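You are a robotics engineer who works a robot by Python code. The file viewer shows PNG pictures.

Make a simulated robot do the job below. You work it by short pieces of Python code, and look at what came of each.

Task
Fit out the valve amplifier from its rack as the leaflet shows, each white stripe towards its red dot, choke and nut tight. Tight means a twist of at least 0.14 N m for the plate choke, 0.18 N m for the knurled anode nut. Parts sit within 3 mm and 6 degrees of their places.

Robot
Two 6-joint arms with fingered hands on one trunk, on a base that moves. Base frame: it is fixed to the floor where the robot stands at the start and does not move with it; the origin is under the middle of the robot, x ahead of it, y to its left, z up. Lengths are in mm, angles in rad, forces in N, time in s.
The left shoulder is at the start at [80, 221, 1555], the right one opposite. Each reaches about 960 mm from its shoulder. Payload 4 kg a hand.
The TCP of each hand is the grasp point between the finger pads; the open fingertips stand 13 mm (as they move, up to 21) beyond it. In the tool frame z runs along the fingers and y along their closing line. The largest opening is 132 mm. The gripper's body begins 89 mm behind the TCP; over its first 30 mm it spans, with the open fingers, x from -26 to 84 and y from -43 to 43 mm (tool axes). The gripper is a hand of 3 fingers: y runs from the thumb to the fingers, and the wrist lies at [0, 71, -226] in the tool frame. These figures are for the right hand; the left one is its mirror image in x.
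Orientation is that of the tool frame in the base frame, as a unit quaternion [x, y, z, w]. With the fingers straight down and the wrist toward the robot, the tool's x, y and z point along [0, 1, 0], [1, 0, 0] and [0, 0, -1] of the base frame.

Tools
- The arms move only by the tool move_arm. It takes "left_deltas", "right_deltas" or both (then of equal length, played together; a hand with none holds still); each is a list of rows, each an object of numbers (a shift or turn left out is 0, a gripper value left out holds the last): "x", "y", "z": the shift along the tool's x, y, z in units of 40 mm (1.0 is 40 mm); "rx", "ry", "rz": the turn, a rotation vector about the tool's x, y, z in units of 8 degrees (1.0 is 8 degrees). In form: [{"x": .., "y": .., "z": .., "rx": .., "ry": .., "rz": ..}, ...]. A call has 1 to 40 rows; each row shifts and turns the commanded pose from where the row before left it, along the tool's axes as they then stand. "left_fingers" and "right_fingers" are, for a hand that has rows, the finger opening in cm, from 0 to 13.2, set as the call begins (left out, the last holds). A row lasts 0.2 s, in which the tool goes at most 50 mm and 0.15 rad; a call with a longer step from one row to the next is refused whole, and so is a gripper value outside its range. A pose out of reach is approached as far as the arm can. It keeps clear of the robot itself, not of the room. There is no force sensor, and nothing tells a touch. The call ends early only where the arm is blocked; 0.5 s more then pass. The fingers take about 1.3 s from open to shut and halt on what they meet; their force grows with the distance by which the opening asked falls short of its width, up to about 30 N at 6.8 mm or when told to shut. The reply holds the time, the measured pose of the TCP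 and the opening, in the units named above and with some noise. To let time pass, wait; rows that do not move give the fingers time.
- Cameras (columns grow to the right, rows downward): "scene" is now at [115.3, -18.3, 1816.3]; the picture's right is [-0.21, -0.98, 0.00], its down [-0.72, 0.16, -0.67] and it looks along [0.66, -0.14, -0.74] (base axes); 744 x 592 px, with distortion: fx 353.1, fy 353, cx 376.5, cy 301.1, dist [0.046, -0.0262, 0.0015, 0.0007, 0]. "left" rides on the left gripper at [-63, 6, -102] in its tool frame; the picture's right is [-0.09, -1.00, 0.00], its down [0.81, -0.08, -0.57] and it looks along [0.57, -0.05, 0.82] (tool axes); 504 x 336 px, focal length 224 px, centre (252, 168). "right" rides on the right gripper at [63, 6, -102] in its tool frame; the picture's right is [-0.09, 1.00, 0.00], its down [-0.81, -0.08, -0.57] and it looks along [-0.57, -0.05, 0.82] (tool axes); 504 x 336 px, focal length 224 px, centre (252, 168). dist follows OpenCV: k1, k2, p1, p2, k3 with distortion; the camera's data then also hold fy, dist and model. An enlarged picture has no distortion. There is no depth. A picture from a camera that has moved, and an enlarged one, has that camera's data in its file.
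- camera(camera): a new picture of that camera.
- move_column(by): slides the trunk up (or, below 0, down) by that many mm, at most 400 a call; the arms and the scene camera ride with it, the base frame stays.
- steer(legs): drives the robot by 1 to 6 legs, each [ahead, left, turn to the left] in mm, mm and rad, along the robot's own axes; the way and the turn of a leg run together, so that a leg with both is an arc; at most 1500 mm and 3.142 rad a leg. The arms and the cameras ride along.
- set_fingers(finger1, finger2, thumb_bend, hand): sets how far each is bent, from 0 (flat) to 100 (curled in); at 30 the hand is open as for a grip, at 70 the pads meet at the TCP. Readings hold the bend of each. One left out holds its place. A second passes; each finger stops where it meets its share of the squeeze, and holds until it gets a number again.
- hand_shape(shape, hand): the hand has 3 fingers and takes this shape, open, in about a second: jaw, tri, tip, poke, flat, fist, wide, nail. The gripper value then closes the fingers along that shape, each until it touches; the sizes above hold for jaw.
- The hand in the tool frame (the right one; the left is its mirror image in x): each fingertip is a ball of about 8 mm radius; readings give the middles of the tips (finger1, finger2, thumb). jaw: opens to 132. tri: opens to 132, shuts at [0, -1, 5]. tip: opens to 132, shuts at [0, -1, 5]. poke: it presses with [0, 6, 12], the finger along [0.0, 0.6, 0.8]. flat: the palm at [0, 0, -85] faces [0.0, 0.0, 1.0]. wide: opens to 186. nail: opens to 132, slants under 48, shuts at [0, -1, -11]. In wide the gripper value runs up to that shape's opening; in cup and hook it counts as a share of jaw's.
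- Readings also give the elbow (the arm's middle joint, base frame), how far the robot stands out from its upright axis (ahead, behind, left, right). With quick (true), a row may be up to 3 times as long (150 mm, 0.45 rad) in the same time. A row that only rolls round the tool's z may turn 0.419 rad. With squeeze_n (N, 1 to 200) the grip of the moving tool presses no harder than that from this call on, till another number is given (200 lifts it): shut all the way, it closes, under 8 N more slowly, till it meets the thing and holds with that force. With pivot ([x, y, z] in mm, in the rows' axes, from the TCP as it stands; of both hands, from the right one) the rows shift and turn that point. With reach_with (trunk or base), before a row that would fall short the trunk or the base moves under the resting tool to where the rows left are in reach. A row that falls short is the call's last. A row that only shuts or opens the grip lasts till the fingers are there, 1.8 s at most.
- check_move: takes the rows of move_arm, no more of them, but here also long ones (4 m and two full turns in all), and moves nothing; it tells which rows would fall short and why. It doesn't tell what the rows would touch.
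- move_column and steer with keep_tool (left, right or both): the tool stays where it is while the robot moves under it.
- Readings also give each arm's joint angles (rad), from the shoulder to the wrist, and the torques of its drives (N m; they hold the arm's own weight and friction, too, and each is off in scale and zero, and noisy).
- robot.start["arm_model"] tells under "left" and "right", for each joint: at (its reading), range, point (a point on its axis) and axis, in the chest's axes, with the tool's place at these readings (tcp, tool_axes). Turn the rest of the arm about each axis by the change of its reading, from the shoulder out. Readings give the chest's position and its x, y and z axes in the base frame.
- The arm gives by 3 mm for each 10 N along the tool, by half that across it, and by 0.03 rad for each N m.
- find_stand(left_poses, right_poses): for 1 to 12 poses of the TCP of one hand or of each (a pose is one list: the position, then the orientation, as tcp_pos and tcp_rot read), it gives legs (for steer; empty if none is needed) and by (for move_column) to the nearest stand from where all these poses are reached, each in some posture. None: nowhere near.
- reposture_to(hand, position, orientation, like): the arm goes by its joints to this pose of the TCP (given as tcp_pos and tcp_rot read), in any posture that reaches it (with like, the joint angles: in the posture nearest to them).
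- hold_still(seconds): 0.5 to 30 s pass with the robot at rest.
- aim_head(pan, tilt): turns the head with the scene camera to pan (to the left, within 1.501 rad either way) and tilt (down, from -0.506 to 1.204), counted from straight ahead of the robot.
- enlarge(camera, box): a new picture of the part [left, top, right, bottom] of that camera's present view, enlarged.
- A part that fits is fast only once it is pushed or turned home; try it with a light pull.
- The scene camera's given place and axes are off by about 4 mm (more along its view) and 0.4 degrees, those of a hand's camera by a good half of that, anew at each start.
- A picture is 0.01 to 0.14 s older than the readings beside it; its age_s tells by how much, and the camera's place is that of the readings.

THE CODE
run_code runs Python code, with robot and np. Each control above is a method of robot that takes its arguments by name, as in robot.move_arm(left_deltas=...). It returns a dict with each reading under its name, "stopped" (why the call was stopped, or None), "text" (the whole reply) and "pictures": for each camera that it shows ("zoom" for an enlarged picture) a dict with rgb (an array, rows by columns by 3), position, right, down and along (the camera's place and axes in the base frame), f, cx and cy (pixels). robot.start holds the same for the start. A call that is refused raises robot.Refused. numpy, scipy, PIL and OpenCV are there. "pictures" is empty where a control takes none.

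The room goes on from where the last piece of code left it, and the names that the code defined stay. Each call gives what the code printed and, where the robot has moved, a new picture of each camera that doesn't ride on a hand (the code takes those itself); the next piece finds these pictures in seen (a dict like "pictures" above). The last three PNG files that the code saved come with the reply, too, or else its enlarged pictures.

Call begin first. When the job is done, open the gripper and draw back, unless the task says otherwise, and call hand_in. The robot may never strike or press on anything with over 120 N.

Request:
begin()

```text
The code runs in /workdir/runs/start0.
time_s: 0.0
left_tcp_pos: [688.5, 134.7, 1098.6]
left_tcp_rot: [0.707, 0.707, 0.0, -0.003]
left_grip_width: 131.9
left_shape: jaw
left_bend: [30.0, 30.0, 30.0]
left_fingertips: [[-11.9, 74.3, 5.3], [12.2, 73.5, 5.3], [0.1, -75.4, 3.8]]
left_joint angles: [-0.126, 1.243, 0.0, 0.01, 0.086, -1.946, 0.127]
left_joint torques: [0.08, 23.69, 0.07, 6.27, -0.24, -0.73, 0.17]
left_elbow: [442.4, 172.6, 1474.4]
right_tcp_pos: [568.4, -400.1, 941.7]
right_tcp_rot: [0.707, 0.707, -0.001, -0.001]
right_grip_width: 131.8
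right_shape: jaw
right_bend: [30.0, 30.0, 30.0]
right_fingertips: [[12.6, 73.3, 4.6], [-11.8, 74.1, 5.8], [0.7, -74.9, 4.8]]
right_joint angles: [0.311, 0.648, 0.0, 0.714, -0.22, -2.023, -0.339]
right_joint torques: [-0.52, 17.16, 0.89, 5.88, 0.02, -0.34, 0.05]
right_elbow: [325.5, -298.7, 1278.7]
trunk travel left (down, up): [-808.0, 32.0]
robot x, y, heading: [-0.8, -1.9, -0.003]
stands out: [818.0, 290.0, 300.0, 449.0]
chest position: [6.2, -1.0, 1554.1]
chest axes: [[1.0, 0.0, -0.0039], [0.0, 1.0, 0.0008], [0.0039, -0.0008, 1.0]]
head pan, tilt: [-0.213, 0.829]
at 0 s; pictures: scene
```

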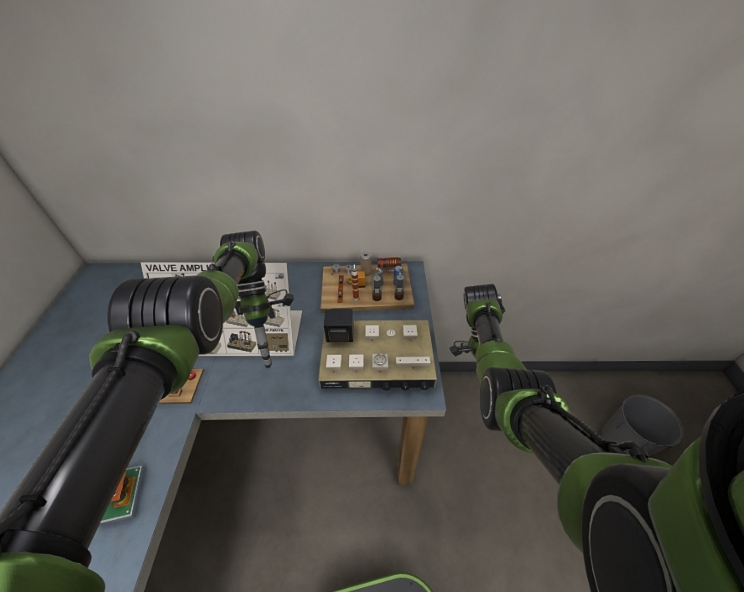

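```python
import numpy as np, cv2
from PIL import Image
print(robot.start.keys())
print(robot.start['arm_model'])
def save(p,name):
    Image.fromarray(np.asarray(p['rgb']).astype(np.uint8)).save(name)
r=robot.enlarge(camera='scene',box=[310,240,445,400]); save(r['pictures']['zoom'],'a.png'); print(r['text']); print({k:v for k,v in r['pictures']['zoom'].items() if k!='rgb'}, r['pictures']['zoom']['rgb'].shape)
r=robot.camera(camera='left'); save(r['pictures']['left'],'b.png');print(r['text'])
r=robot.camera(camera='right'); save(r['pictures']['right'],'c.png')
```

```text
dict_keys(['stopped', 'text', 'time_s', 'left_tcp_pos', 'left_tcp_rot', 'left_grip_width', 'left_shape', 'left_bend', 'left_fingertips', 'left_joint angles', 'left_joint torques', 'left_elbow', 'right_tcp_pos', 'right_tcp_rot', 'right_grip_width', 'right_shape', 'right_bend', 'right_fingertips', 'right_joint angles', 'right_joint torques', 'right_elbow', 'trunk travel left (down, up)', 'robot x, y, heading', 'stands out', 'chest position', 'chest axes', 'head pan, tilt', 'pictures', 'arm_model'])
{'left': {'at': [-0.12549, 1.24198, 0.0, 0.01134, 0.08622, -1.94622, 0.12811], 'range': [[-1.8675, 1.8675], [-1.15192, 2.16421], [0.0, 0.0], [0.03491, 2.56563], [-2.86234, 2.86234], [-2.00713, 2.00713], [-3.00197, 3.00197]], 'point': [[73.5, 222.1, 103.9], [73.9, 222.0, 0.3], [179.7, 208.7, -35.6], [438.5, 176.0, -83.4], [530.2, 164.4, -153.3], [749.7, 136.7, -225.0], [704.9, 136.6, -278.8]], 'axis': [[-0.0039, 0.0008, 1.0], [-0.1252, -0.9921, 0.0003], [0.0, 0.0, 0.0], [-0.1252, -0.9921, 0.0003], [-0.9438, 0.1192, 0.3084], [-0.0984, -0.9917, 0.0822], [0.6397, 0.0002, 0.7686]], 'slides': [False, False, False, False, False, False, False], 'tcp': [679.9, 136.6, -450.9], 'tool_axes': [[0.0001, 1.0, -0.0004], [1.0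, -0.0001, 0.004], [0.004, -0.0004, -1.0]]}, 'right': {'at': [0.31032, 0.64769, 0.0, 0.71349, -0.21921, -2.02301, -0.33842], 'range': [[-1.8675, 1.8675], [-1.15192, 2.16421], [0.0, 0.0], [0.03491, 2.56563], [-2.86234, 2.86234], [-2.00713, 2.00713], [-3.00197, 3.00197]], 'point': [[73.5, -219.6, 104.2], [73.9, -219.7, 0.6], [138.9, -240.4, -88.8], [319.3, -298.2, -274.5], [413.9, -328.5, -334.0], [630.7, -398.0, -381.5], [586.1, -398.0, -435.5]], 'axis': [[0.0039, -0.0008, -1.0], [-0.3053, -0.9522, -0.0005], [0.0, 0.0, 0.0], [-0.3053, -0.9522, -0.0005], [0.9322, -0.2988, -0.2043], [-0.2557, -0.9431, 0.2124], [-0.6377, -0.0006, -0.7703]], 'slides': [False, False, False, False, False, False, False], 'tcp': [561.5, -398.2, -607.6], 'tool_axes': [[0.0001, 1.0, -0.0008], [1.0, -0.0001, 0.0066], [0.0066, -0.0008, -1.0]]}}
3.70 times; it has an f, cx and cy of its own
{'position': array([ 115.3,  -18.3, 1816.3]), 'right': array([-2.118e-01, -9.773e-01,  1.000e-04]), 'down': array([-0.7236,  0.1568, -0.6722]), 'along': array([ 0.657 , -0.1425, -0.7403]), 'f': 1306.3, 'cx': 368.4, 'cy': 225.8, 'age_s': 0.036} (590, 744, 3)
taken
at 0 s; pictures: a.png, b.png, c.png
```

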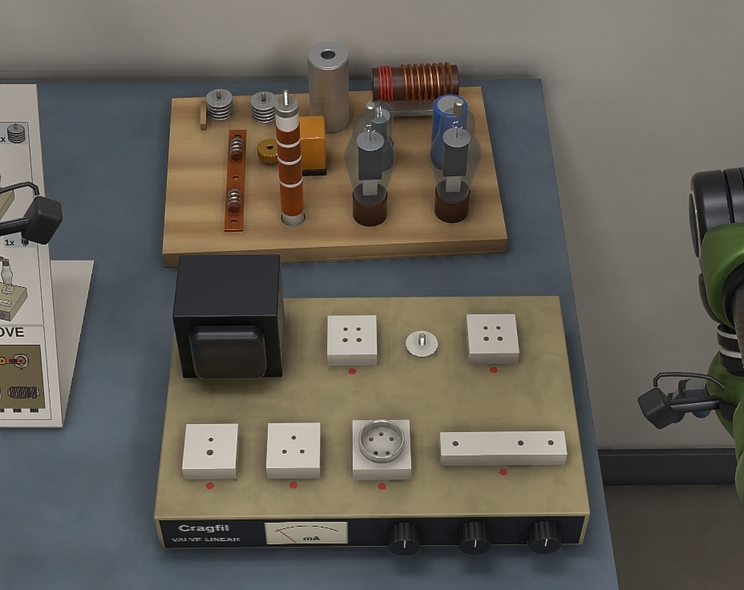

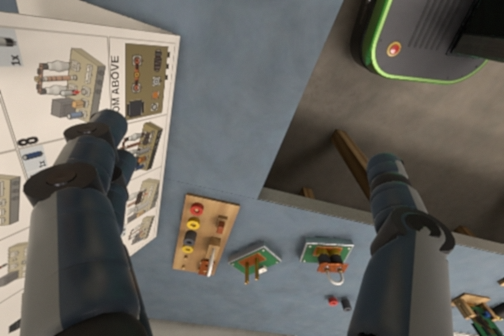

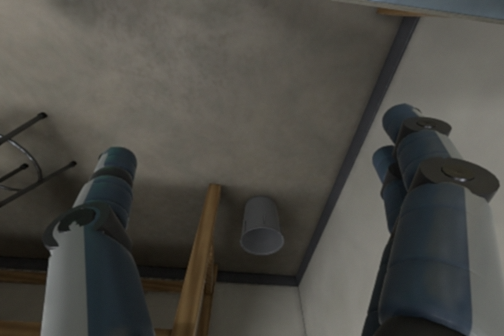

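```python
from scipy.spatial.transform import Rotation as Rot
S={'last':robot.start}
def upd(r):
    if 'left_tcp_pos' in r: S['last']=r
    return r
def pose(h):
    r=S['last']; return np.array(r[h+'_tcp_pos'],float), Rot.from_quat(r[h+'_tcp_rot'])
CMD={}
def sync(h):
    CMD[h]=pose(h)
sync('left');sync('right')
def rows_to(p0,R0,p1,R1,step=40,astep=0.12,nmin=1):
    d=np.linalg.norm(p1-p0); rv=(R0.inv()*R1).as_rotvec(); a=np.linalg.norm(rv)
    n=max(nmin,int(np.ceil(d/step)),int(np.ceil(a/astep)))
    rows=[];R=R0
    for i in range(n):
        dl=R.inv().apply((p1-p0)/n)/40; dr=np.degrees(rv/n)/8
        rows.append(dict(x=float(dl[0]),y=float(dl[1]),z=float(dl[2]),rx=float(dr[0]),ry=float(dr[1]),rz=float(dr[2])))
        R=R*Rot.from_rotvec(rv/n)
    return rows
def show(h):
    r=S['last']; p,R=pose(h)
    print(h,'t',r['time_s'],'pos',np.round(p,1),'z',np.round(R.apply([0,0,1]),3),'y',np.round(R.apply([0,1,0]),3),'w',r[h+'_grip_width'],'stop',r.get('stopped'))
def goto(h,p=None,R=None,step=40,astep=0.12,fingers=None,quiet=False,base='meas',**kw):
    p0,R0=pose(h) if base=='meas' else CMD[h]
    p=p0 if p is None else np.array(p,float); R=R0 if R is None else R
    rows=rows_to(p0,R0,p,R,step,astep)
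    while rows:
        a={h+'_deltas':rows[:40]}; rows=rows[40:]
        if fingers is not None: a[h+'_fingers']=fingers/10
        r=upd(robot.move_arm(**a,**kw))
        if r['stopped']: print('STOPPED',r['stopped']); break
    CMD[h]=(p,R)
    if not quiet: show(h)
    return r
RD=Rot.from_matrix(np.array([[0,1,0],[1,0,0],[0,0,-1]]).T)
r=goto('left',[520,480,1150],RD)
print(r['text'])
```

```text
left t 0.9 pos [ 687.7  138.6 1100. ] z [-0.006  0.003 -1.   ] y [ 1.     0.    -0.006] w 131.9 stop None
time_s: 0.9
left_tcp_pos: [687.7, 138.6, 1100.0]
left_tcp_rot: [0.707, 0.707, -0.001, -0.003]
left_grip_width: 131.9
left_shape: jaw
left_bend: [30.0, 30.0, 30.0]
left_fingertips: [[-11.9, 74.3, 5.3], [12.2, 73.5, 5.3], [0.1, -75.4, 3.8]]
left_joint angles: [-0.122, 1.248, 0.0, 0.0, 0.084, -1.943, 0.124]
left_joint torques: [-0.75, 23.2, -0.3, 6.15, -0.34, -0.8, 0.23]
left_elbow: [444.3, 176.5, 1471.3]
left hand out of reach, approached as far as the arm can: row 1 (row 1: joint 3 at its end (1 is at the shoulder); short by 36.0 mm and 0.0 rad)
right_tcp_pos: [568.2, -400.4, 941.6]
right_tcp_rot: [0.707, 0.707, 0.0, -0.002]
right_grip_width: 131.8
right_shape: jaw
right_bend: [30.0, 30.0, 30.0]
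right_fingertips: [[12.6, 73.3, 4.6], [-11.8, 74.1, 5.8], [0.7, -74.9, 4.8]]
right_joint angles: [0.311, 0.649, 0.0, 0.71, -0.22, -2.023, -0.339]
right_joint torques: [-1.13, 16.78, 1.15, 5.9, -0.03, -0.41, 0.09]
right_elbow: [323.1, -298.4, 1278.2]
left joints allow a turn about the tool's z of: [0.349, -0.175]
trunk travel left (down, up): [-808.0, 32.0]
robot x, y, heading: [-0.8, -1.9, -0.003]
stands out: [818.0, 290.0, 299.0, 450.0]
chest position: [6.2, -1.0, 1554.1]
chest axes: [[1.0, 0.0, -0.0039], [0.0, 1.0, 0.0008], [0.0039, -0.0008, 1.0]]
head pan, tilt: [-0.213, 0.829]
at 1 s; pictures: scene
```

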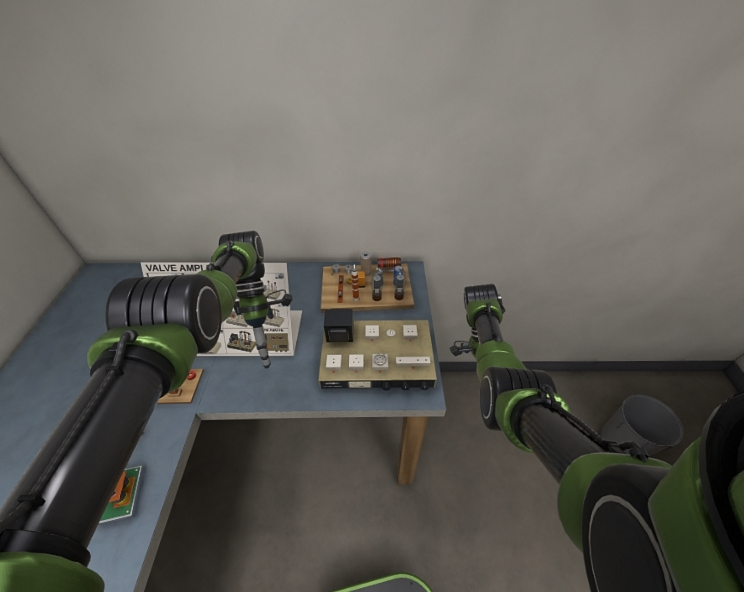

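```python
from scipy.optimize import least_squares
AM=robot.start['arm_model']
def chest():
    r=S['last']; return np.array(r['chest position'],float), np.array(r['chest axes'],float).T
def fk(h,q,pts=False):
    m=AM[h]; R=np.eye(3); t=np.zeros(3); P=[]
    for i in range(7):
        a=np.array(m['axis'][i]); c=np.array(m['point'][i])
        P.append(R@c+t)
        if np.linalg.norm(a)<.5: continue
        Ri=Rot.from_rotvec(a/np.linalg.norm(a)*(q[i]-m['at'][i])).as_matrix()
        t=R@(c-Ri@c)+t; R=R@Ri
    p=R@np.array(m['tcp'])+t; Rt=R@np.array(m['tool_axes']).T
    return (p,Rt,P) if pts else (p,Rt)
IDX=[0,1,3,4,5,6]
def ik(h,p,R,q0=None,ch=None,n=12):
    cp,cR=chest() if ch is None else ch
    pl=cR.T@(np.array(p,float)-cp); Rl=cR.T@R.as_matrix()
    rg=np.array(AM[h]['range'])[IDX]
    def f(x):
        q=np.zeros(7); q[IDX]=x; pp,RR=fk(h,q)
        return np.r_[(pp-pl)/200,Rot.from_matrix(Rl.T@RR).as_rotvec()]
    sols=[]; rs=np.random.RandomState(0)
    starts=[np.clip(np.array(q0)[IDX],rg[:,0]+1e-3,rg[:,1]-1e-3)] if q0 is not None else [rg[:,0]+rs.rand(6)*(rg[:,1]-rg[:,0]) for _ in range(n)]
    for x0 in starts:
        s=least_squares(f,x0,bounds=(rg[:,0],rg[:,1]),max_nfev=60)
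        if s.cost<1e-5 and not any(np.abs(s.x-u[IDX]).max()<.05 for u in sols):
            q=np.zeros(7); q[IDX]=s.x; sols.append(q)
    return sols
def Rz(deg): return Rot.from_euler('z',deg,degrees=True)
for h in ['left','right']:
    p,R=fk(h,S['last'][h+'_joint angles']); cp,cR=chest(); print(cR@p+cp, pose(h)[0])
for yaw in range(-180,180,45):
    print(yaw,[np.round(q,2).tolist() for q in ik('left',[450,480,1100],Rz(yaw)*RD,n=6)])
for yaw in range(-180,180,45):
    print(yaw,[np.round(q,2).tolist() for q in ik('right',[650,-150,950],Rz(yaw)*RD,n=6)])
```

```text
[ 683.96642577  138.30802433 1101.33503663] [ 687.7  138.6 1100. ]
[ 564.80814184 -399.05708357  943.77818105] [ 568.2 -400.4  941.6]
-180 [[0.71, 0.12, 0.0, 1.98, 0.43, -1.54, 2.54], [0.71, 0.12, 0.0, 1.98, -2.71, 1.54, -0.6]]
-135 [[0.58, 0.08, 0.0, 2.02, -0.13, -1.42, -2.96]]
-90 [[0.47, 0.16, 0.0, 1.92, 2.53, 1.69, 0.9], [0.47, 0.16, 0.0, 1.92, -0.62, -1.69, -2.24]]
-45 []
0 []
45 []
90 []
135 [[0.77, 0.24, 0.0, 1.82, 0.76, -1.93, 1.91], [0.77, 0.24, 0.0, 1.82, -2.39, 1.93, -1.23]]
-180 [[-0.14, 0.34, 0.0, 1.23, -0.12, -0.88, -2.96]]
-135 [[-0.04, 0.4, 0.0, 1.15, 0.53, -1.06, 2.25], [-0.04, 0.4, 0.0, 1.15, -2.62, 1.06, -0.89]]
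-90 [[0.0, 0.58, 0.0, 0.85, 0.7, -1.46, 1.48], [0.0, 0.58, 0.0, 0.85, -2.44, 1.46, -1.66]]
-45 []
0 []
45 []
90 [[-0.24, 0.66, 0.0, 0.71, 2.47, 1.57, 1.89], [-0.24, 0.66, 0.0, 0.71, -0.67, -1.57, -1.26]]
135 [[-0.23, 0.44, 0.0, 1.08, 2.51, 1.18, 1.16], [-0.23, 0.44, 0.0, 1.08, -0.63, -1.18, -1.98]]
at 1 s; pictures: none, as the robot has not moved
```

```python
def repost(h,p,R,like=None):
    kw={} if like is None else dict(like=[float(v) for v in like])
    r=upd(robot.reposture_to(hand=h,position=[float(v) for v in p],orientation=[float(v) for v in R.as_quat()],**kw))
    CMD[h]=(np.array(p,float),R); show(h); print(r[h+'_joint angles']); return r
p=[400,560,1150];R=Rz(-100)*RD
s=ik('left',p,R); print(np.round(s,2))
s=sorted(s,key=lambda q:abs(q[4]))
r=repost('left',p,R,s[0])
```

```text
[[ 0.72  0.21  0.    2.02  2.73  1.65  0.52]
 [ 0.72  0.21  0.    2.02 -0.42 -1.65 -2.62]]
left t 5.3 pos [ 399.4  560.5 1150.1] z [-0.    -0.002 -1.   ] y [-0.171 -0.985  0.002] w 131.9 stop None
[0.724, 0.206, 0.0, 2.026, -0.414, -1.646, -2.623]
at 5 s; pictures: scene
```

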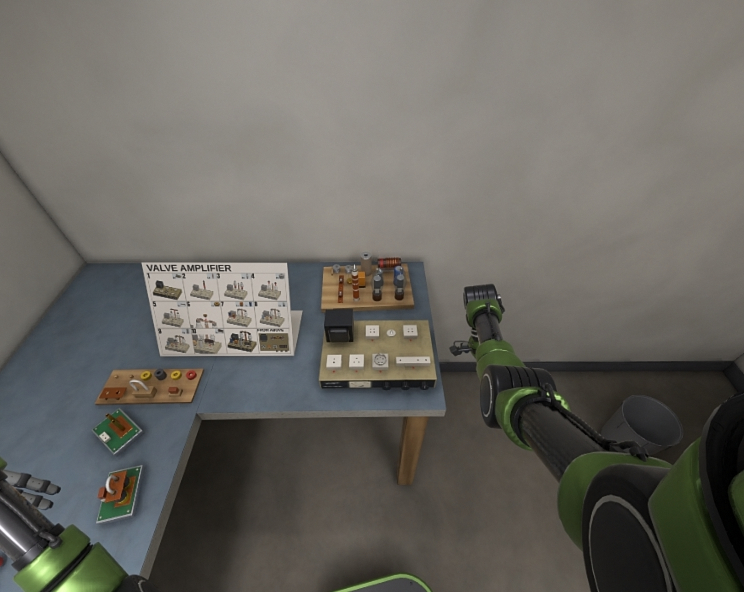

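```python
def zoom(cam,box,name=None):
    r=robot.enlarge(camera=cam,box=[float(v) for v in box]); p=r['pictures']['zoom']
    if name: save(p,name)
    return p
zoom('scene',[138,255,302,362],'a.png')
zoom('scene',[140,268,222,332],'b.png')
zoom('scene',[212,268,296,332],'c.png')
```

```text
at 5 s; pictures: a.png, b.png, c.png
```

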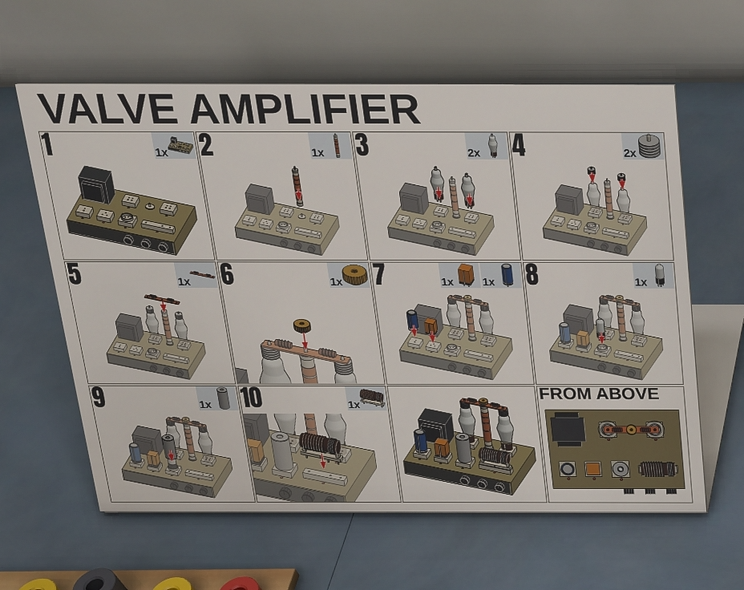

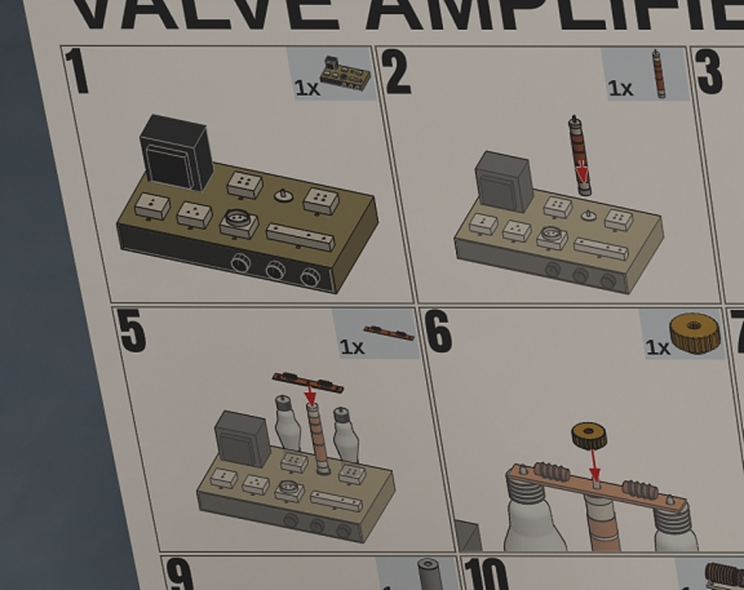

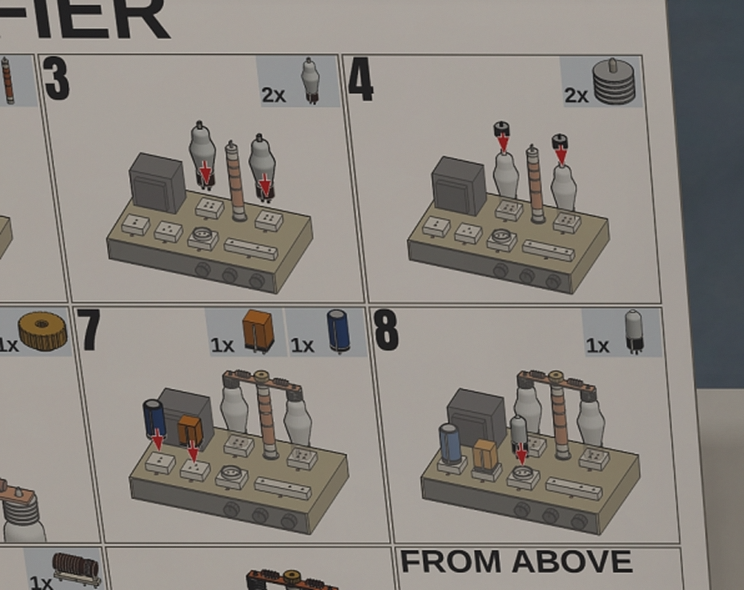

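```python
zoom('scene',[158,318,230,362],'a.png')
zoom('scene',[222,318,296,362],'b.png')
zoom('scene',[318,245,418,318],'c.png')
```

```text
at 5 s; pictures: a.png, b.png, c.png
```

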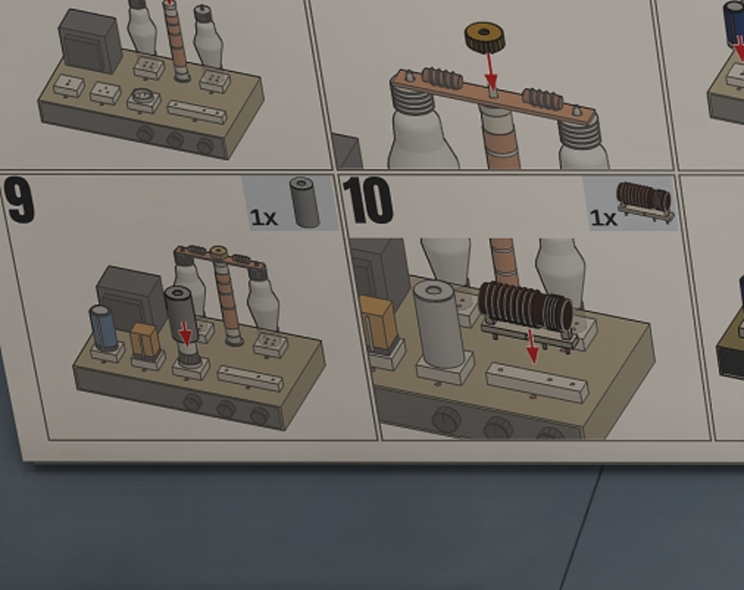

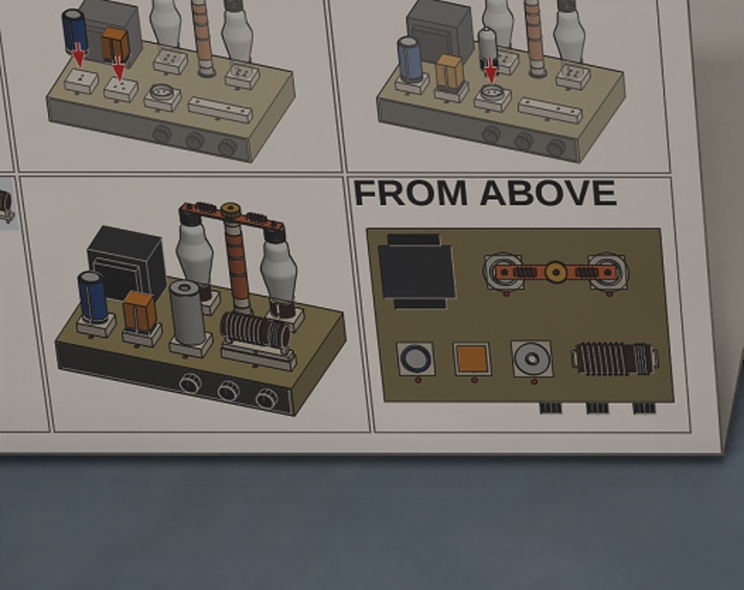

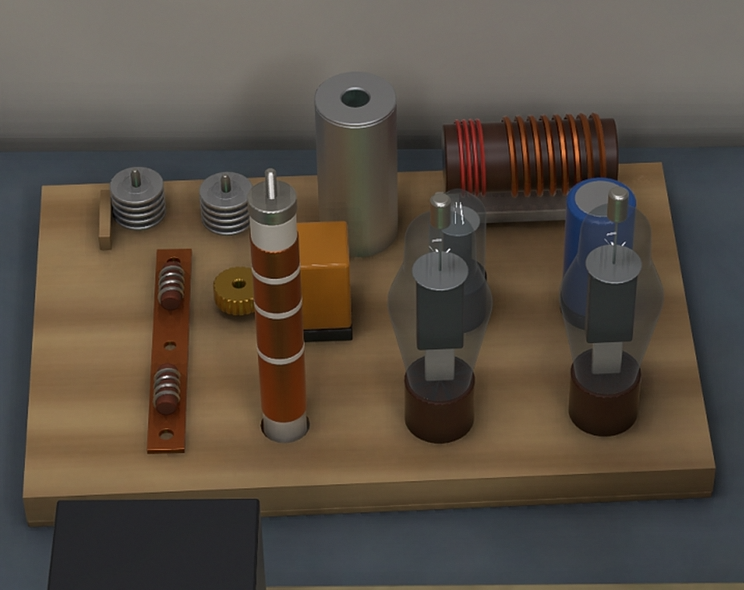

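```python
def ray(p,uv):
    u,v=uv
    if 'dist' in p and p.get('dist') is not None:
        K=np.array([[p['f'],0,p['cx']],[0,p.get('fy',p['f']),p['cy']],[0,0,1.]])
        x,y=cv2.undistortPoints(np.array([[[u,v]]],float),K,np.array(p['dist'],float))[0,0]
    else: x,y=(u-p['cx'])/p['f'],(v-p['cy'])/p['f']
    d=np.array(p['along'])+x*np.array(p['right'])+y*np.array(p['down'])
    return np.array(p['position'],float),d/np.linalg.norm(d)
def onz(p,uv,z):
    o,d=ray(p,uv); return o+d*(z-o[2])/d[2]
def proj(p,X):
    X=np.asarray(X,float)-np.array(p['position']); M=np.array([p['right'],p['down'],p['along']]); c=X@M.T
    return np.stack([p['cx']+p['f']*c[...,0]/c[...,2],p['cy']+p['f']*c[...,1]/c[...,2]],-1)
def tri(obs):
    A=np.zeros((3,3));b=np.zeros(3)
    for p,uv in obs:
        o,d=ray(p,uv); M=np.eye(3)-np.outer(d,d); A+=M; b+=M@o
    X=np.linalg.solve(A,b)
    return X,[round(float(np.linalg.norm(np.cross(X-ray(p,uv)[0],ray(p,uv)[1]))),2) for p,uv in obs]
Z0=zoom('scene',[310,240,445,400])
print({k:v for k,v in seen['scene'].items() if k!='rgb'})
p=[560,-330,1130];R=Rz(100)*RD
s=ik('right',p,R); print(np.round(s,2))
s=sorted(s,key=lambda q:abs(q[4]))
r=repost('right',p,R,s[0])
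Z1=zoom('right',[0,0,504,336],'a.png')
print({k:v for k,v in Z1.items() if k!='rgb'},Z1['rgb'].shape)
```

```text
{'position': array([ 113. ,  -16.7, 1817.2]), 'right': array([-2.118e-01, -9.773e-01,  7.000e-04]), 'down': array([-0.7227,  0.1561, -0.6733]), 'along': array([ 0.6579, -0.1431, -0.7394]), 'f': 353.1, 'cx': 376.5, 'cy': 301.1, 'fy': 353.0, 'dist': array([ 0.046 , -0.0262,  0.0015,  0.0007,  0.    ]), 'model': 'radial', 'age_s': 0.05}
[[ 0.09  0.33  0.    1.77  2.45  1.82  1.03]
 [ 0.09  0.33  0.    1.78 -0.69 -1.82 -2.11]]
right t 8.6 pos [ 560.2 -329.2 1130. ] z [-0.002  0.002 -1.   ] y [-0.173  0.985  0.002] w 131.8 stop None
[0.086, 0.323, 0.0, 1.794, -0.695, -1.829, -2.115]
{'position': array([ 496.4, -335.3, 1231.2]), 'right': array([-0.0824,  0.9966,  0.0013]), 'down': array([0.8163, 0.0667, 0.5736]), 'along': array([ 0.5716,  0.0483, -0.8191]), 'f': 224.0, 'cx': 252.0, 'cy': 168.0, 'age_s': 0.042} (336, 504, 3)
at 9 s; pictures: scene, a.png
```

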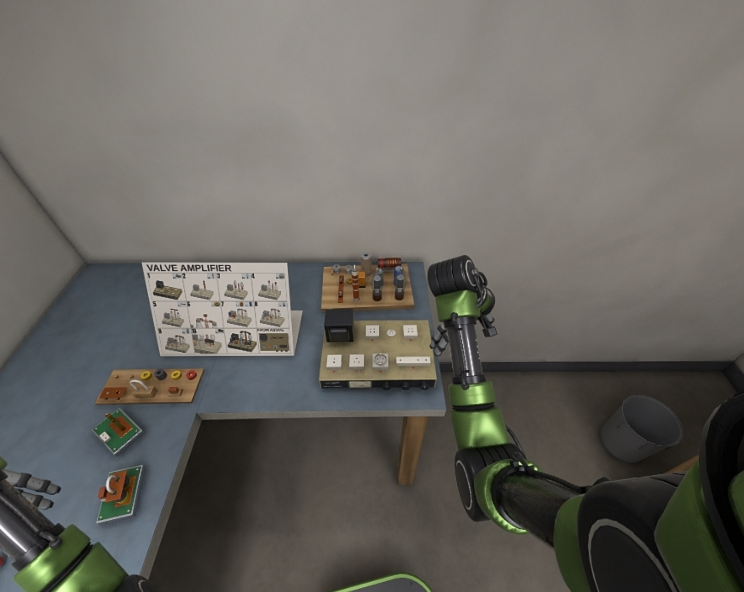

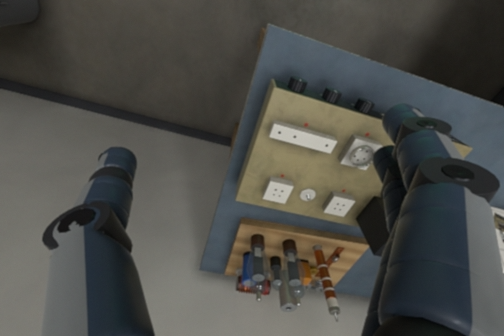

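```python
sc=seen['scene']
print('table nr',tri([(Z1,(269,24)),(sc,(445.5,410))]))
print('table fr',tri([(Z1,(200,269)),(Z0,(541,79))]))
print('stud',tri([(Z1,(308,195)),(Z0,(421,343))]))
print('chassis nr',tri([(Z1,(275,85)),(Z0,(590,513))]))
print('chassis fr',tri([(Z1,(236,200)),(Z0,(559,296))]))
print('rack nr',tri([(Z1,(241,222)),(Z0,(508,238))]))
print('rack fr',tri([(Z1,(225,275)),(Z0,(481,87))]))
print('choke top',tri([(Z1,(337,320)),(Z0,(286,91))]))
print('valve top',tri([(Z1,(259,298)),(Z0,(459,105))]))
for n,uv in dict(nl=(200,413),nr=(445.5,410),fr=(423,261),fl=(86,264),inner2=(135,590)).items(): print(n,onz(sc,uv,800))
print('leg',onz(sc,(398,481),0),onz(sc,(413,485),0),'wall',onz(sc,(460,371),0),onz(sc,(720,371),0))
print('base',onz(sc,(400,575),200),onz(sc,(430,590),200))
print(S['last']['stands out'])
```

```text
table nr (array([ 511.38007185, -307.53168073,  858.73765052]), [3.25, 3.25])
table fr (array([1151.42259597, -439.82448809,  848.10822262]), [0.02, 0.02])
stud (array([ 771.26745681, -206.44057731,  915.14860721]), [0.83, 0.83])
chassis nr (array([ 577.83577277, -295.58439021,  920.4820451 ]), [3.29, 3.29])
chassis fr (array([ 801.8459265 , -341.44491383,  907.79933106]), [0.76, 0.76])
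rack nr (array([ 909.60509219, -328.06743592,  869.38955418]), [2.08, 2.08])
rack fr (array([1118.72071485, -359.95235555,  880.90216803]), [1.3, 1.3])
choke top (array([ 974.08454337, -129.34910703, 1043.73842877]), [0.02, 0.02])
valve top (array([ 951.36840921, -283.18346875, 1018.4799267 ]), [0.77, 0.77])
nl [687.2646444 399.2403011 800.       ]
nr [ 538.31930378 -322.9962987   800.        ]
fr [1205.97412188 -460.67570583  800.        ]
fl [1486.69946186  942.38301427  800.        ]
inner2 [288.91013469 490.74384196 800.        ]
leg [ 587.23472764 -224.28566637    0.        ] [ 556.08747346 -288.64199761    0.        ] wall [1084.14319146 -730.37096806    0.        ] [ 7.77598391e+02 -2.20034920e+03 -2.27373675e-13]
base [ 235.89788146 -130.21041372  200.        ] [ 173.99293528 -222.47610448  200.        ]
[608.0, 290.0, 647.0, 416.0]
at 9 s; pictures: none, as the robot has not moved
```

```python
r=upd(robot.aim_head(pan=-1.1,tilt=0.9)); A=robot.camera(camera='scene')['pictures']['scene']; save(A,'a.png')
r=upd(robot.aim_head(pan=-0.4,tilt=1.2)); B=robot.camera(camera='scene')['pictures']['scene']
```

```text
at 12 s; pictures: scene, a.png
```

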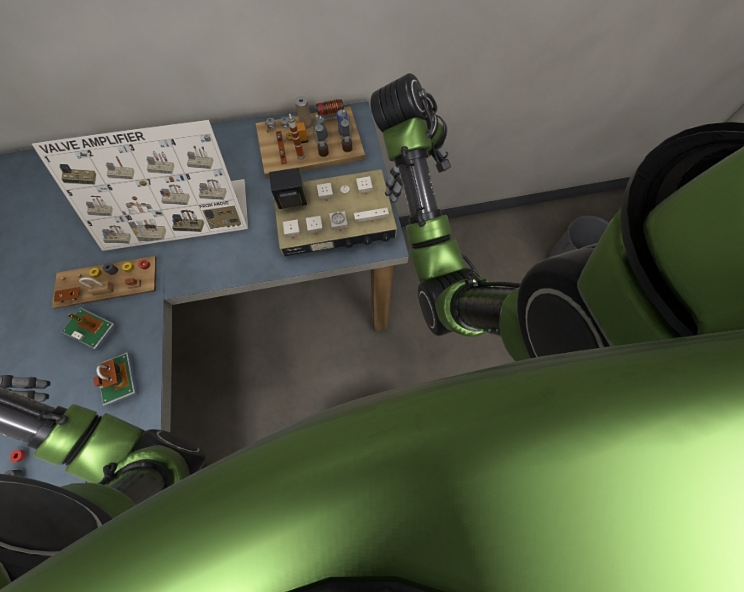

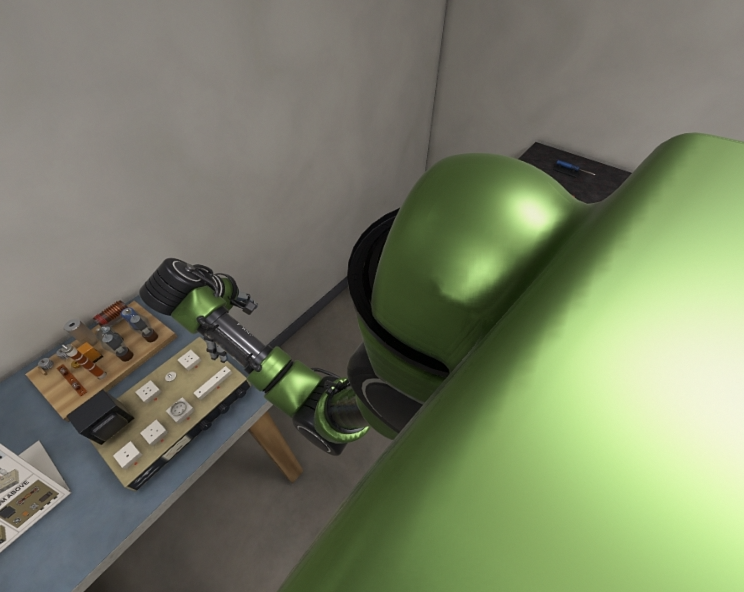

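```python
for h,p,R in [('left',[370,240,1150],Rz(-120)*RD),('right',[370,-240,1150],Rz(120)*RD)]:
    print(np.round(ik(h,p,R,q0=S['last'][h+'_joint angles']),2))
    r=goto(h,p,R); print(r[h+'_joint angles'])
r=upd(robot.aim_head(pan=0,tilt=0.8))
r=upd(robot.steer(legs=[[0,0,-1.2]])); print(r['text'])
```

```text
[[-0.17 -0.16  0.    2.45 -0.7  -1.91 -2.29]]
left t 14.1 pos [ 369.3  239.3 1151.2] z [ 0.004 -0.001 -1.   ] y [-0.5   -0.866 -0.001] w 131.9 stop None
[-0.168, -0.176, 0.0, 2.466, -0.695, -1.906, -2.293]
[[-0.16 -0.16  0.    2.45 -0.69 -1.91 -2.3 ]]
right t 16.7 pos [ 369.7 -239.7 1147.6] z [-0.001 -0.002 -1.   ] y [-0.5    0.866 -0.001] w 131.8 stop None
[-0.169, -0.173, 0.0, 2.454, -0.695, -1.906, -2.29]
time_s: 21.2
left_tcp_pos: [360.7, -252.3, 1150.3]
left_tcp_rot: [-0.655, 0.755, -0.002, 0.0]
left_grip_width: 131.9
left_shape: jaw
left_bend: [30.0, 30.0, 30.0]
left_fingertips: [[-11.9, 74.3, 5.3], [12.2, 73.5, 5.3], [0.1, -75.4, 3.8]]
left_joint angles: [-0.164, -0.173, 0.0, 2.461, -0.693, -1.906, -2.295]
left_joint torques: [-0.54, 3.4, 0.22, 7.0, -0.6, 0.04, 0.18]
left_elbow: [228.4, 35.3, 1181.7]
right_tcp_pos: [-83.7, -433.2, 1147.3]
right_tcp_rot: [0.326, 0.946, 0.0, -0.001]
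right_grip_width: 131.8
right_shape: jaw
right_bend: [30.0, 30.0, 30.0]
right_fingertips: [[12.6, 73.3, 4.6], [-11.8, 74.1, 5.8], [0.7, -74.9, 4.8]]
right_joint angles: [-0.169, -0.175, 0.0, 2.454, -0.693, -1.904, -2.288]
right_joint torques: [-0.89, 3.43, 1.14, 6.19, -0.09, 0.56, 0.09]
right_elbow: [-188.2, -133.1, 1181.5]
trunk travel left (down, up): [-808.0, 32.0]
robot x, y, heading: [2.9, 1.6, -1.183]
stands out: [422.0, 290.0, 320.0, 319.0]
chest position: [-0.4, -2.3, 1555.3]
chest axes: [[0.3743, -0.9273, -0.0012], [0.9273, 0.3743, 0.0003], [0.0002, -0.0012, 1.0]]
head pan, tilt: [-0.002, 0.798]
at 21 s; pictures: scene
```

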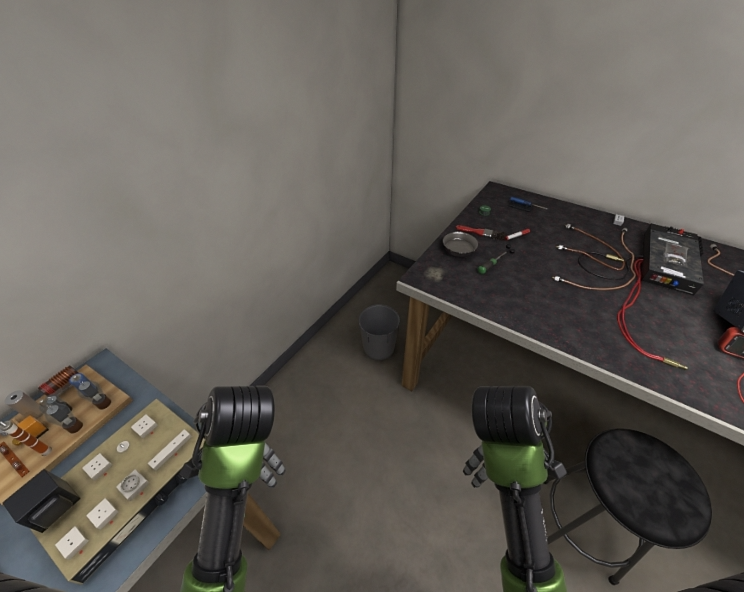

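```python
sc=seen['scene']
TH=np.radians(-11.6); RT=Rot.from_euler('z',TH)
def T(p): return RT.inv().apply(p)
def W(p): return RT.apply(p)
for n,uv,z in [('bench corner',(397,283),850),('bench edge',(744,422),850),('bench leg',(410,390),0),('stool',(590,470),550),('stool foot',(613,580),0),('stool c',(648,487),550),('bin',(379,320),280),('wall',(270,380),0),('corner',(390,260),0),('leg',(272,548),0),('tbl fr',(106,348),850)]:
    print(n,np.round(T(onz(sc,uv,z))))
```

```text
bench corner [  570. -1012.   850.]
bench edge [ -547. -1059.   850.]
bench leg [  485. -1082.     0.]
stool [-296. -860.  550.]
stool foot [-613. -793.    0.]
stool c [-463. -908.  550.]
bin [  793. -1225.   280.]
wall [1205. -686.    0.]
corner [ 1205. -2019.     0.]
leg [ 605. -112.    0.]
tbl fr [1218. -201.  850.]
at 21 s; pictures: none, as the robot has not moved
```

```python
def basepose():
    x,y,h=S['last']['robot x, y, heading']; p=T([x,y,0]); return p[0],p[1],np.degrees(h-TH)
def drive(u,v,**kw):
    x,y,h=S['last']['robot x, y, heading']; d=W([u,v,0])-np.array([x,y,0]); l=Rot.from_euler('z',-h).apply(d)
    r=upd(robot.steer(legs=[[float(l[0]),float(l[1]),0]],**kw)); print('base',np.round(basepose(),1),r['stopped']); return r
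def turn(deg,**kw):
    h=basepose()[2]; r=upd(robot.steer(legs=[[0,0,float(np.radians(deg-h))]],**kw)); print('base',np.round(basepose(),1),r['stopped']); return r
drive(150,-560); turn(90); drive(500,-600); r=drive(830,-600); print(r['stands out'])
r=upd(robot.aim_head(pan=0,tilt=0.95))
```

```text
base [ 144.5 -559.4  -56.1] None
base [ 143.7 -556.2   90.6] None
base [ 495.9 -604.8   90.4] None
base [ 830.4 -601.6   90.4] None
[422.0, 290.0, 323.0, 316.0]
at 38 s; pictures: scene
```

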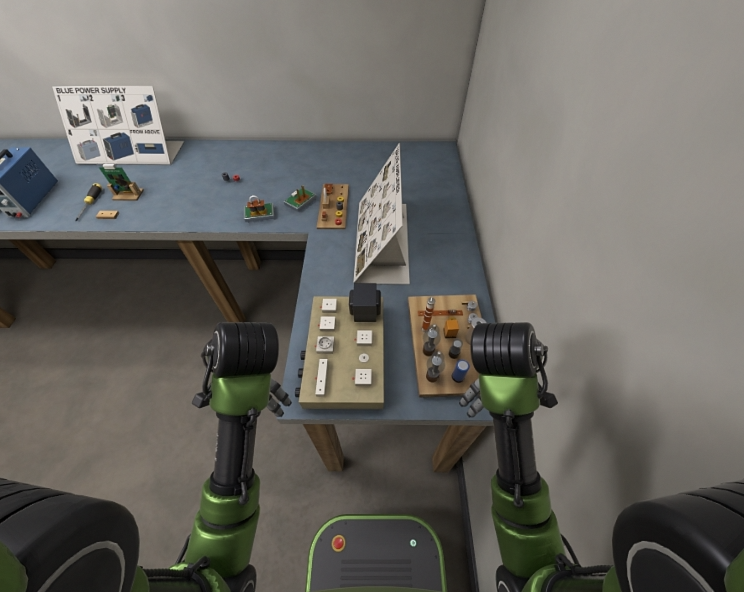

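```python
def pose(h):
    r=S['last']; return T(np.array(r[h+'_tcp_pos'],float)), RT.inv()*Rot.from_quat(r[h+'_tcp_rot'])
def chest():
    r=S['last']; return T(np.array(r['chest position'],float)), RT.inv().as_matrix()@np.array(r['chest axes'],float).T
def repost(h,p,R,like=None):
    kw={} if like is None else dict(like=[float(v) for v in like])
    r=upd(robot.reposture_to(hand=h,position=[float(v) for v in W(p)],orientation=[float(v) for v in (RT*R).as_quat()],**kw))
    CMD[h]=(np.array(p,float),R); show(h); print(r[h+'_joint angles']); return r
def toT(p):
    q=dict(p)
    for k in ['position','right','down','along']: q[k]=T(np.array(p[k],float))
    return q
def zoom(cam,box,name=None):
    r=robot.enlarge(camera=cam,box=[float(v) for v in box]); p=toT(r['pictures']['zoom']); p['cam']=cam
    if name: save(p,name)
    return p
def snap(cam,name=None):
    r=robot.camera(camera=cam); p=toT(r['pictures'][cam]); p['cam']=cam
    if name: save(p,name)
    return p
sync('left');sync('right')
print(chest()); show('left'); show('right')
print(robot.camera(camera='scene').keys())
A1=zoom('scene',[285,275,400,415],'a.png'); A2=zoom('scene',[400,285,500,405],'b.png')
```

```text
(array([ 831.72926691, -598.48144213, 1555.2       ]), array([[-9.57340426e-03, -9.99999745e-01,  1.70644387e-04],
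       [ 9.99999745e-01, -9.57340426e-03,  1.15796394e-03],
       [-1.10000000e-03,  2.00000000e-04,  1.00000000e+00]]))
left t 37.6 pos [ 586.7 -232.5 1149.8] z [-0.001  0.004 -1.   ] y [ 0.871 -0.492 -0.003] w 131.9 stop None
right t 37.6 pos [1067.3 -227.1 1147. ] z [ 0.002 -0.001 -1.   ] y [-0.861 -0.509 -0.001] w 131.8 stop None
dict_keys(['stopped', 'text', 'taken', 'pictures'])
at 38 s; pictures: a.png, b.png
```

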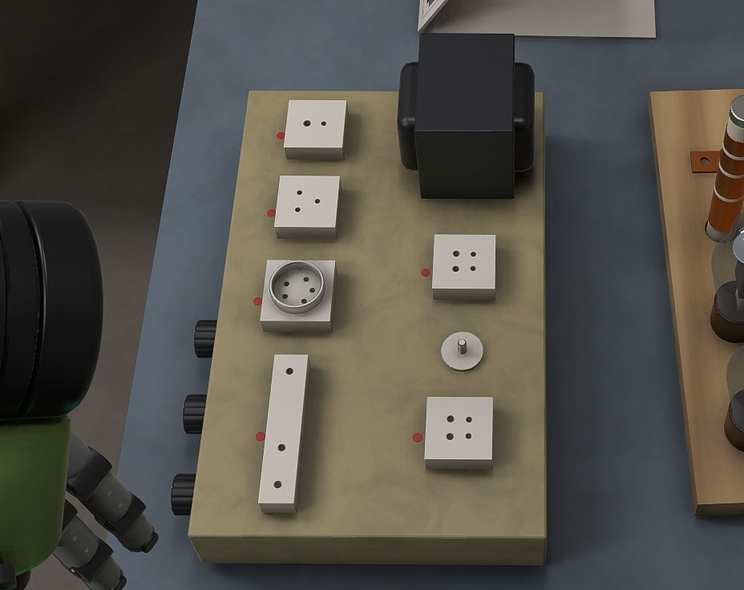

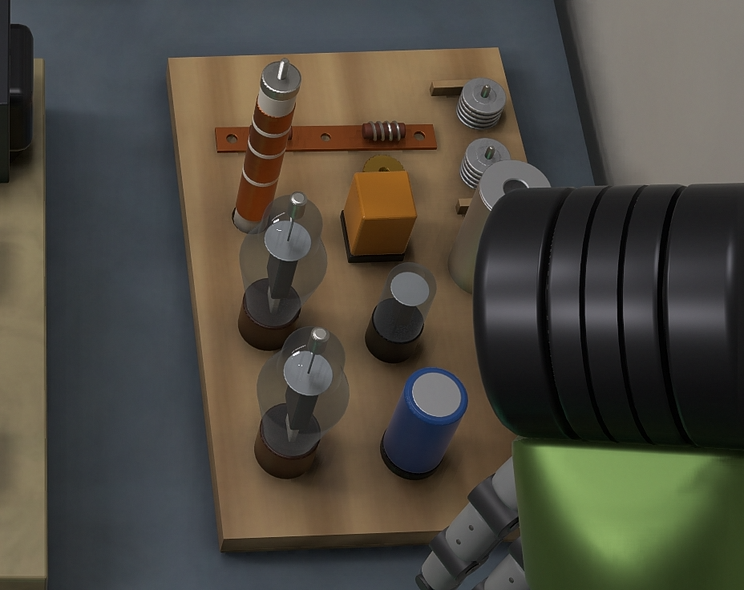

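```python
sc=toT(seen['scene']); print(onz(sc,(278,419),850),onz(sc,(486,422),850),onz(sc,(468,520),0))
r=drive(840,-490)
def Y(deg): return Rz(deg)*RD
def jq(h): return S['last'][h+'_joint angles']
p=[1080,-60,1110];R=Y(255)
print(np.round(ik('right',p,R,q0=jq('right')),2))
r=goto('right',p,R); print(r['right_joint angles'],r['stands out'])
B1=zoom('right',[0,0,504,336],'a.png')
```

```text
[ 564.51918093 -197.54785315  850.        ] [1119.42069594 -200.45737255  850.        ] [1223.43280665 -355.37951779    0.        ]
base [ 839.5 -493.7   90.4] None
[[ 0.02 -0.16  0.    2.31 -0.16 -1.47 -2.93]]
right t 41.8 pos [1081.   -57.8 1109. ] z [ 0.004 -0.    -1.   ] y [-0.259 -0.966 -0.001] w 131.8 stop None
[0.016, -0.169, 0.0, 2.32, -0.164, -1.468, -2.932] [517.0, 290.0, 320.0, 331.0]
at 42 s; pictures: scene, a.png
```

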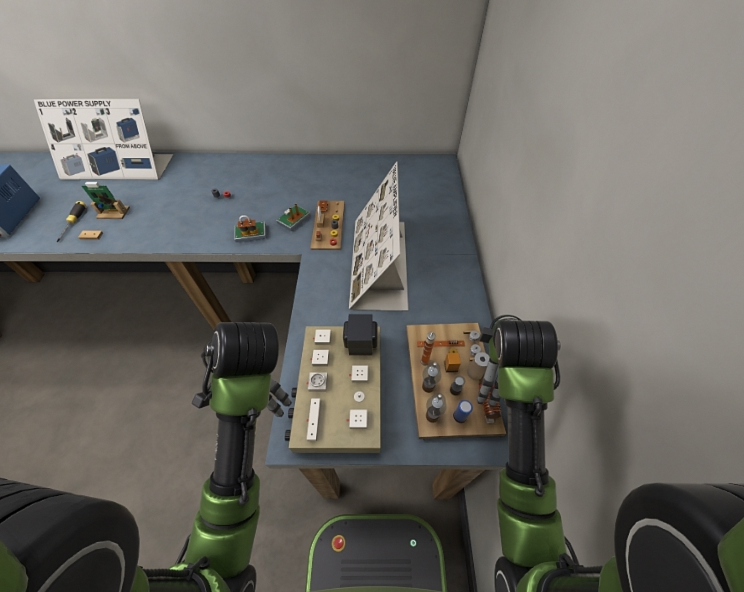

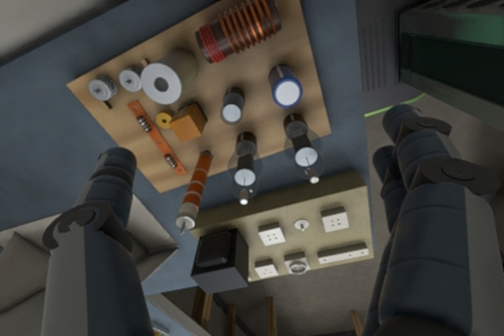

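```python
B2=zoom('right',[195,45,345,195],'a.png')
B3=zoom('right',[75,40,225,190],'b.png')
B4=zoom('right',[180,0,330,100],'c.png')
```

```text
at 42 s; pictures: a.png, b.png, c.png
```

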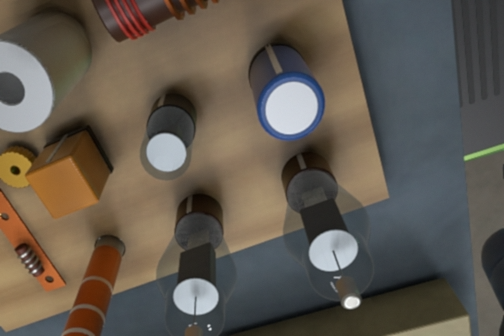

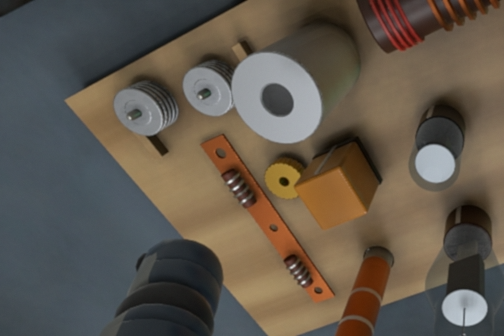

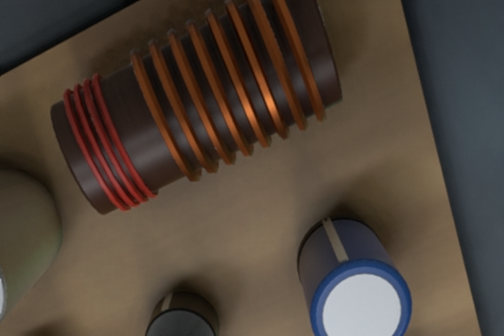

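```python
P=[];Q=[];TQ=[];J=[];C=[]
for i in range(8):
    r=upd(robot.hold_still(seconds=0.5)); p,R=pose('right'); P.append(p); Q.append((Y(255).inv()*R).as_rotvec()); TQ.append(r['right_joint torques']); J.append(jq('right'))
    c=snap('right'); C.append(np.r_[c['position'],c['along']]); c=snap('right'); C.append(np.r_[c['position'],c['along']])
np.set_printoptions(suppress=True,linewidth=160)
print(np.round(P,2)); print(np.round(Q,4)); print(np.array(TQ)); print(np.array(J)); print(np.round(C,4))
```

```text
[[1080.82  -56.42 1109.8 ]
 [1080.8   -56.84 1109.9 ]
 [1080.82  -56.93 1110.  ]
 [1080.8   -56.84 1110.  ]
 [1080.8   -56.84 1110.  ]
 [1080.8   -56.84 1110.  ]
 [1080.8   -56.84 1110.  ]
 [1080.8   -56.84 1110.  ]]
[[ 0.0005  0.0019 -0.    ]
 [ 0.0005  0.0019 -0.    ]
 [-0.0015  0.0024  0.0019]
 [-0.0015  0.0024  0.0019]
 [-0.0015  0.0024  0.0019]
 [-0.0015  0.0024  0.0019]
 [-0.0015  0.0024  0.0019]
 [-0.0015  0.0024  0.0019]]
[[-0.99  3.94  1.48  6.91  0.04  0.67  0.15]
 [-0.84  4.88  1.26  6.2   0.06  0.62 -0.01]
 [-1.41  4.39  1.01  7.69  0.02  0.71  0.11]
 [-1.11  4.86  0.99  7.33  0.13  0.78 -0.02]
 [-0.49  4.87  0.9   6.73  0.01  0.76  0.08]
 [-1.07  3.75  0.9   6.52  0.01  0.72  0.02]
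 [-0.8   4.71  1.23  6.58  0.02  0.8  -0.06]
 [-0.59  4.24  1.03  7.04  0.1   0.69  0.04]]
[[ 0.016 -0.171  0.     2.318 -0.164 -1.464 -2.929]
 [ 0.016 -0.171  0.     2.318 -0.164 -1.466 -2.929]
 [ 0.016 -0.171  0.     2.318 -0.164 -1.466 -2.929]
 [ 0.016 -0.171  0.     2.318 -0.164 -1.466 -2.929]
 [ 0.016 -0.171  0.     2.318 -0.164 -1.466 -2.929]
 [ 0.016 -0.171  0.     2.318 -0.164 -1.466 -2.929]
 [ 0.016 -0.171  0.     2.318 -0.164 -1.466 -2.929]
 [ 0.016 -0.171  0.     2.318 -0.164 -1.466 -2.929]]
[[1139.9643  -78.4813 1210.5      -0.5375    0.1991   -0.8194]
 [1139.9643  -78.4813 1210.5      -0.5375    0.1991   -0.8194]
 [1140.0448  -78.8731 1210.6      -0.5376    0.1993   -0.8194]
 [1140.0448  -78.8731 1210.6      -0.5376    0.1993   -0.8194]
 [1139.9669  -78.9912 1210.7      -0.5375    0.1995   -0.8193]
 [1139.9669  -78.9912 1210.7      -0.5375    0.1995   -0.8193]
 [1139.9468  -78.8932 1210.7      -0.5376    0.1993   -0.8194]
 [1139.9468  -78.8932 1210.7      -0.5376    0.1993   -0.8194]
 [1139.9468  -78.8932 1210.7      -0.5376    0.1994   -0.8194]
 [1139.9468  -78.8932 1210.7      -0.5376    0.1994   -0.8194]
 [1139.9468  -78.8932 1210.7      -0.5376    0.1994   -0.8194]
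 [1139.9468  -78.8932 1210.7      -0.5376    0.1994   -0.8194]
 [1139.9468  -78.8932 1210.7      -0.5375    0.1994   -0.8194]
 [1139.9468  -78.8932 1210.7      -0.5375    0.1994   -0.8194]
 [1139.9468  -78.8932 1210.7      -0.5376    0.1993   -0.8194]
 [1139.9468  -78.8932 1210.7      -0.5376    0.1993   -0.8194]]
at 46 s; pictures: scene
```

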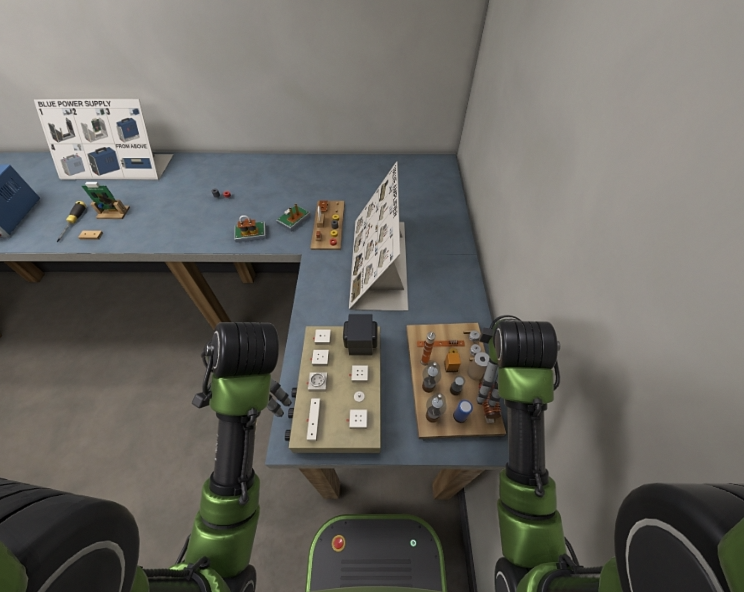

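```python
import pickle
def settle(t=0.5): return upd(robot.hold_still(seconds=t))
def toolpose_from_cam(h,c):
    # nominal mount
    s=1 if h=='right' else -1
    return None
def shot(cam,X,half=42,name=None):
    """zoom about the table-frame point X"""
    c=snap(cam); uv=proj(c,X); Wd,Hd=(744,592) if cam=='scene' else (504,336)
    hw=half; hh=half*Hd/Wd
    cx=np.clip(uv[0],hw,Wd-hw); cy=np.clip(uv[1],hh,Hd-hh)
    z=zoom(cam,[cx-hw,cy-hh,cx+hw,cy+hh],name)
    if cam!='scene': z['tcp']=pose(cam); z['q']=list(jq(cam))
    return z
r=goto('right',[900,-150,1130],Y(200))
r=goto('right',[800,-140,1040],Y(205)); settle(); print(jq('right'))
c=snap('right','a.png')
z=shot('right',[797,-107,925],42,'b.png'); print(z['f'],z['rgb'].shape)
z=shot('right',[797,-47,915],42,'c.png')
```

```text
right t 47.6 pos [ 952.1 -124.  1120.4] z [-0.002  0.005 -1.   ] y [-0.81  -0.587 -0.001] w 131.8 stop None
right t 48.7 pos [ 944.8 -122.5 1113.5] z [-0.003  0.003 -1.   ] y [-0.815 -0.58   0.001] w 131.8 stop None
[-0.611, -0.122, 0.0, 2.288, -0.789, -2.011, -1.979]
1344.2 (336, 504, 3)
at 49 s; pictures: scene, a.png, b.png, c.png
```

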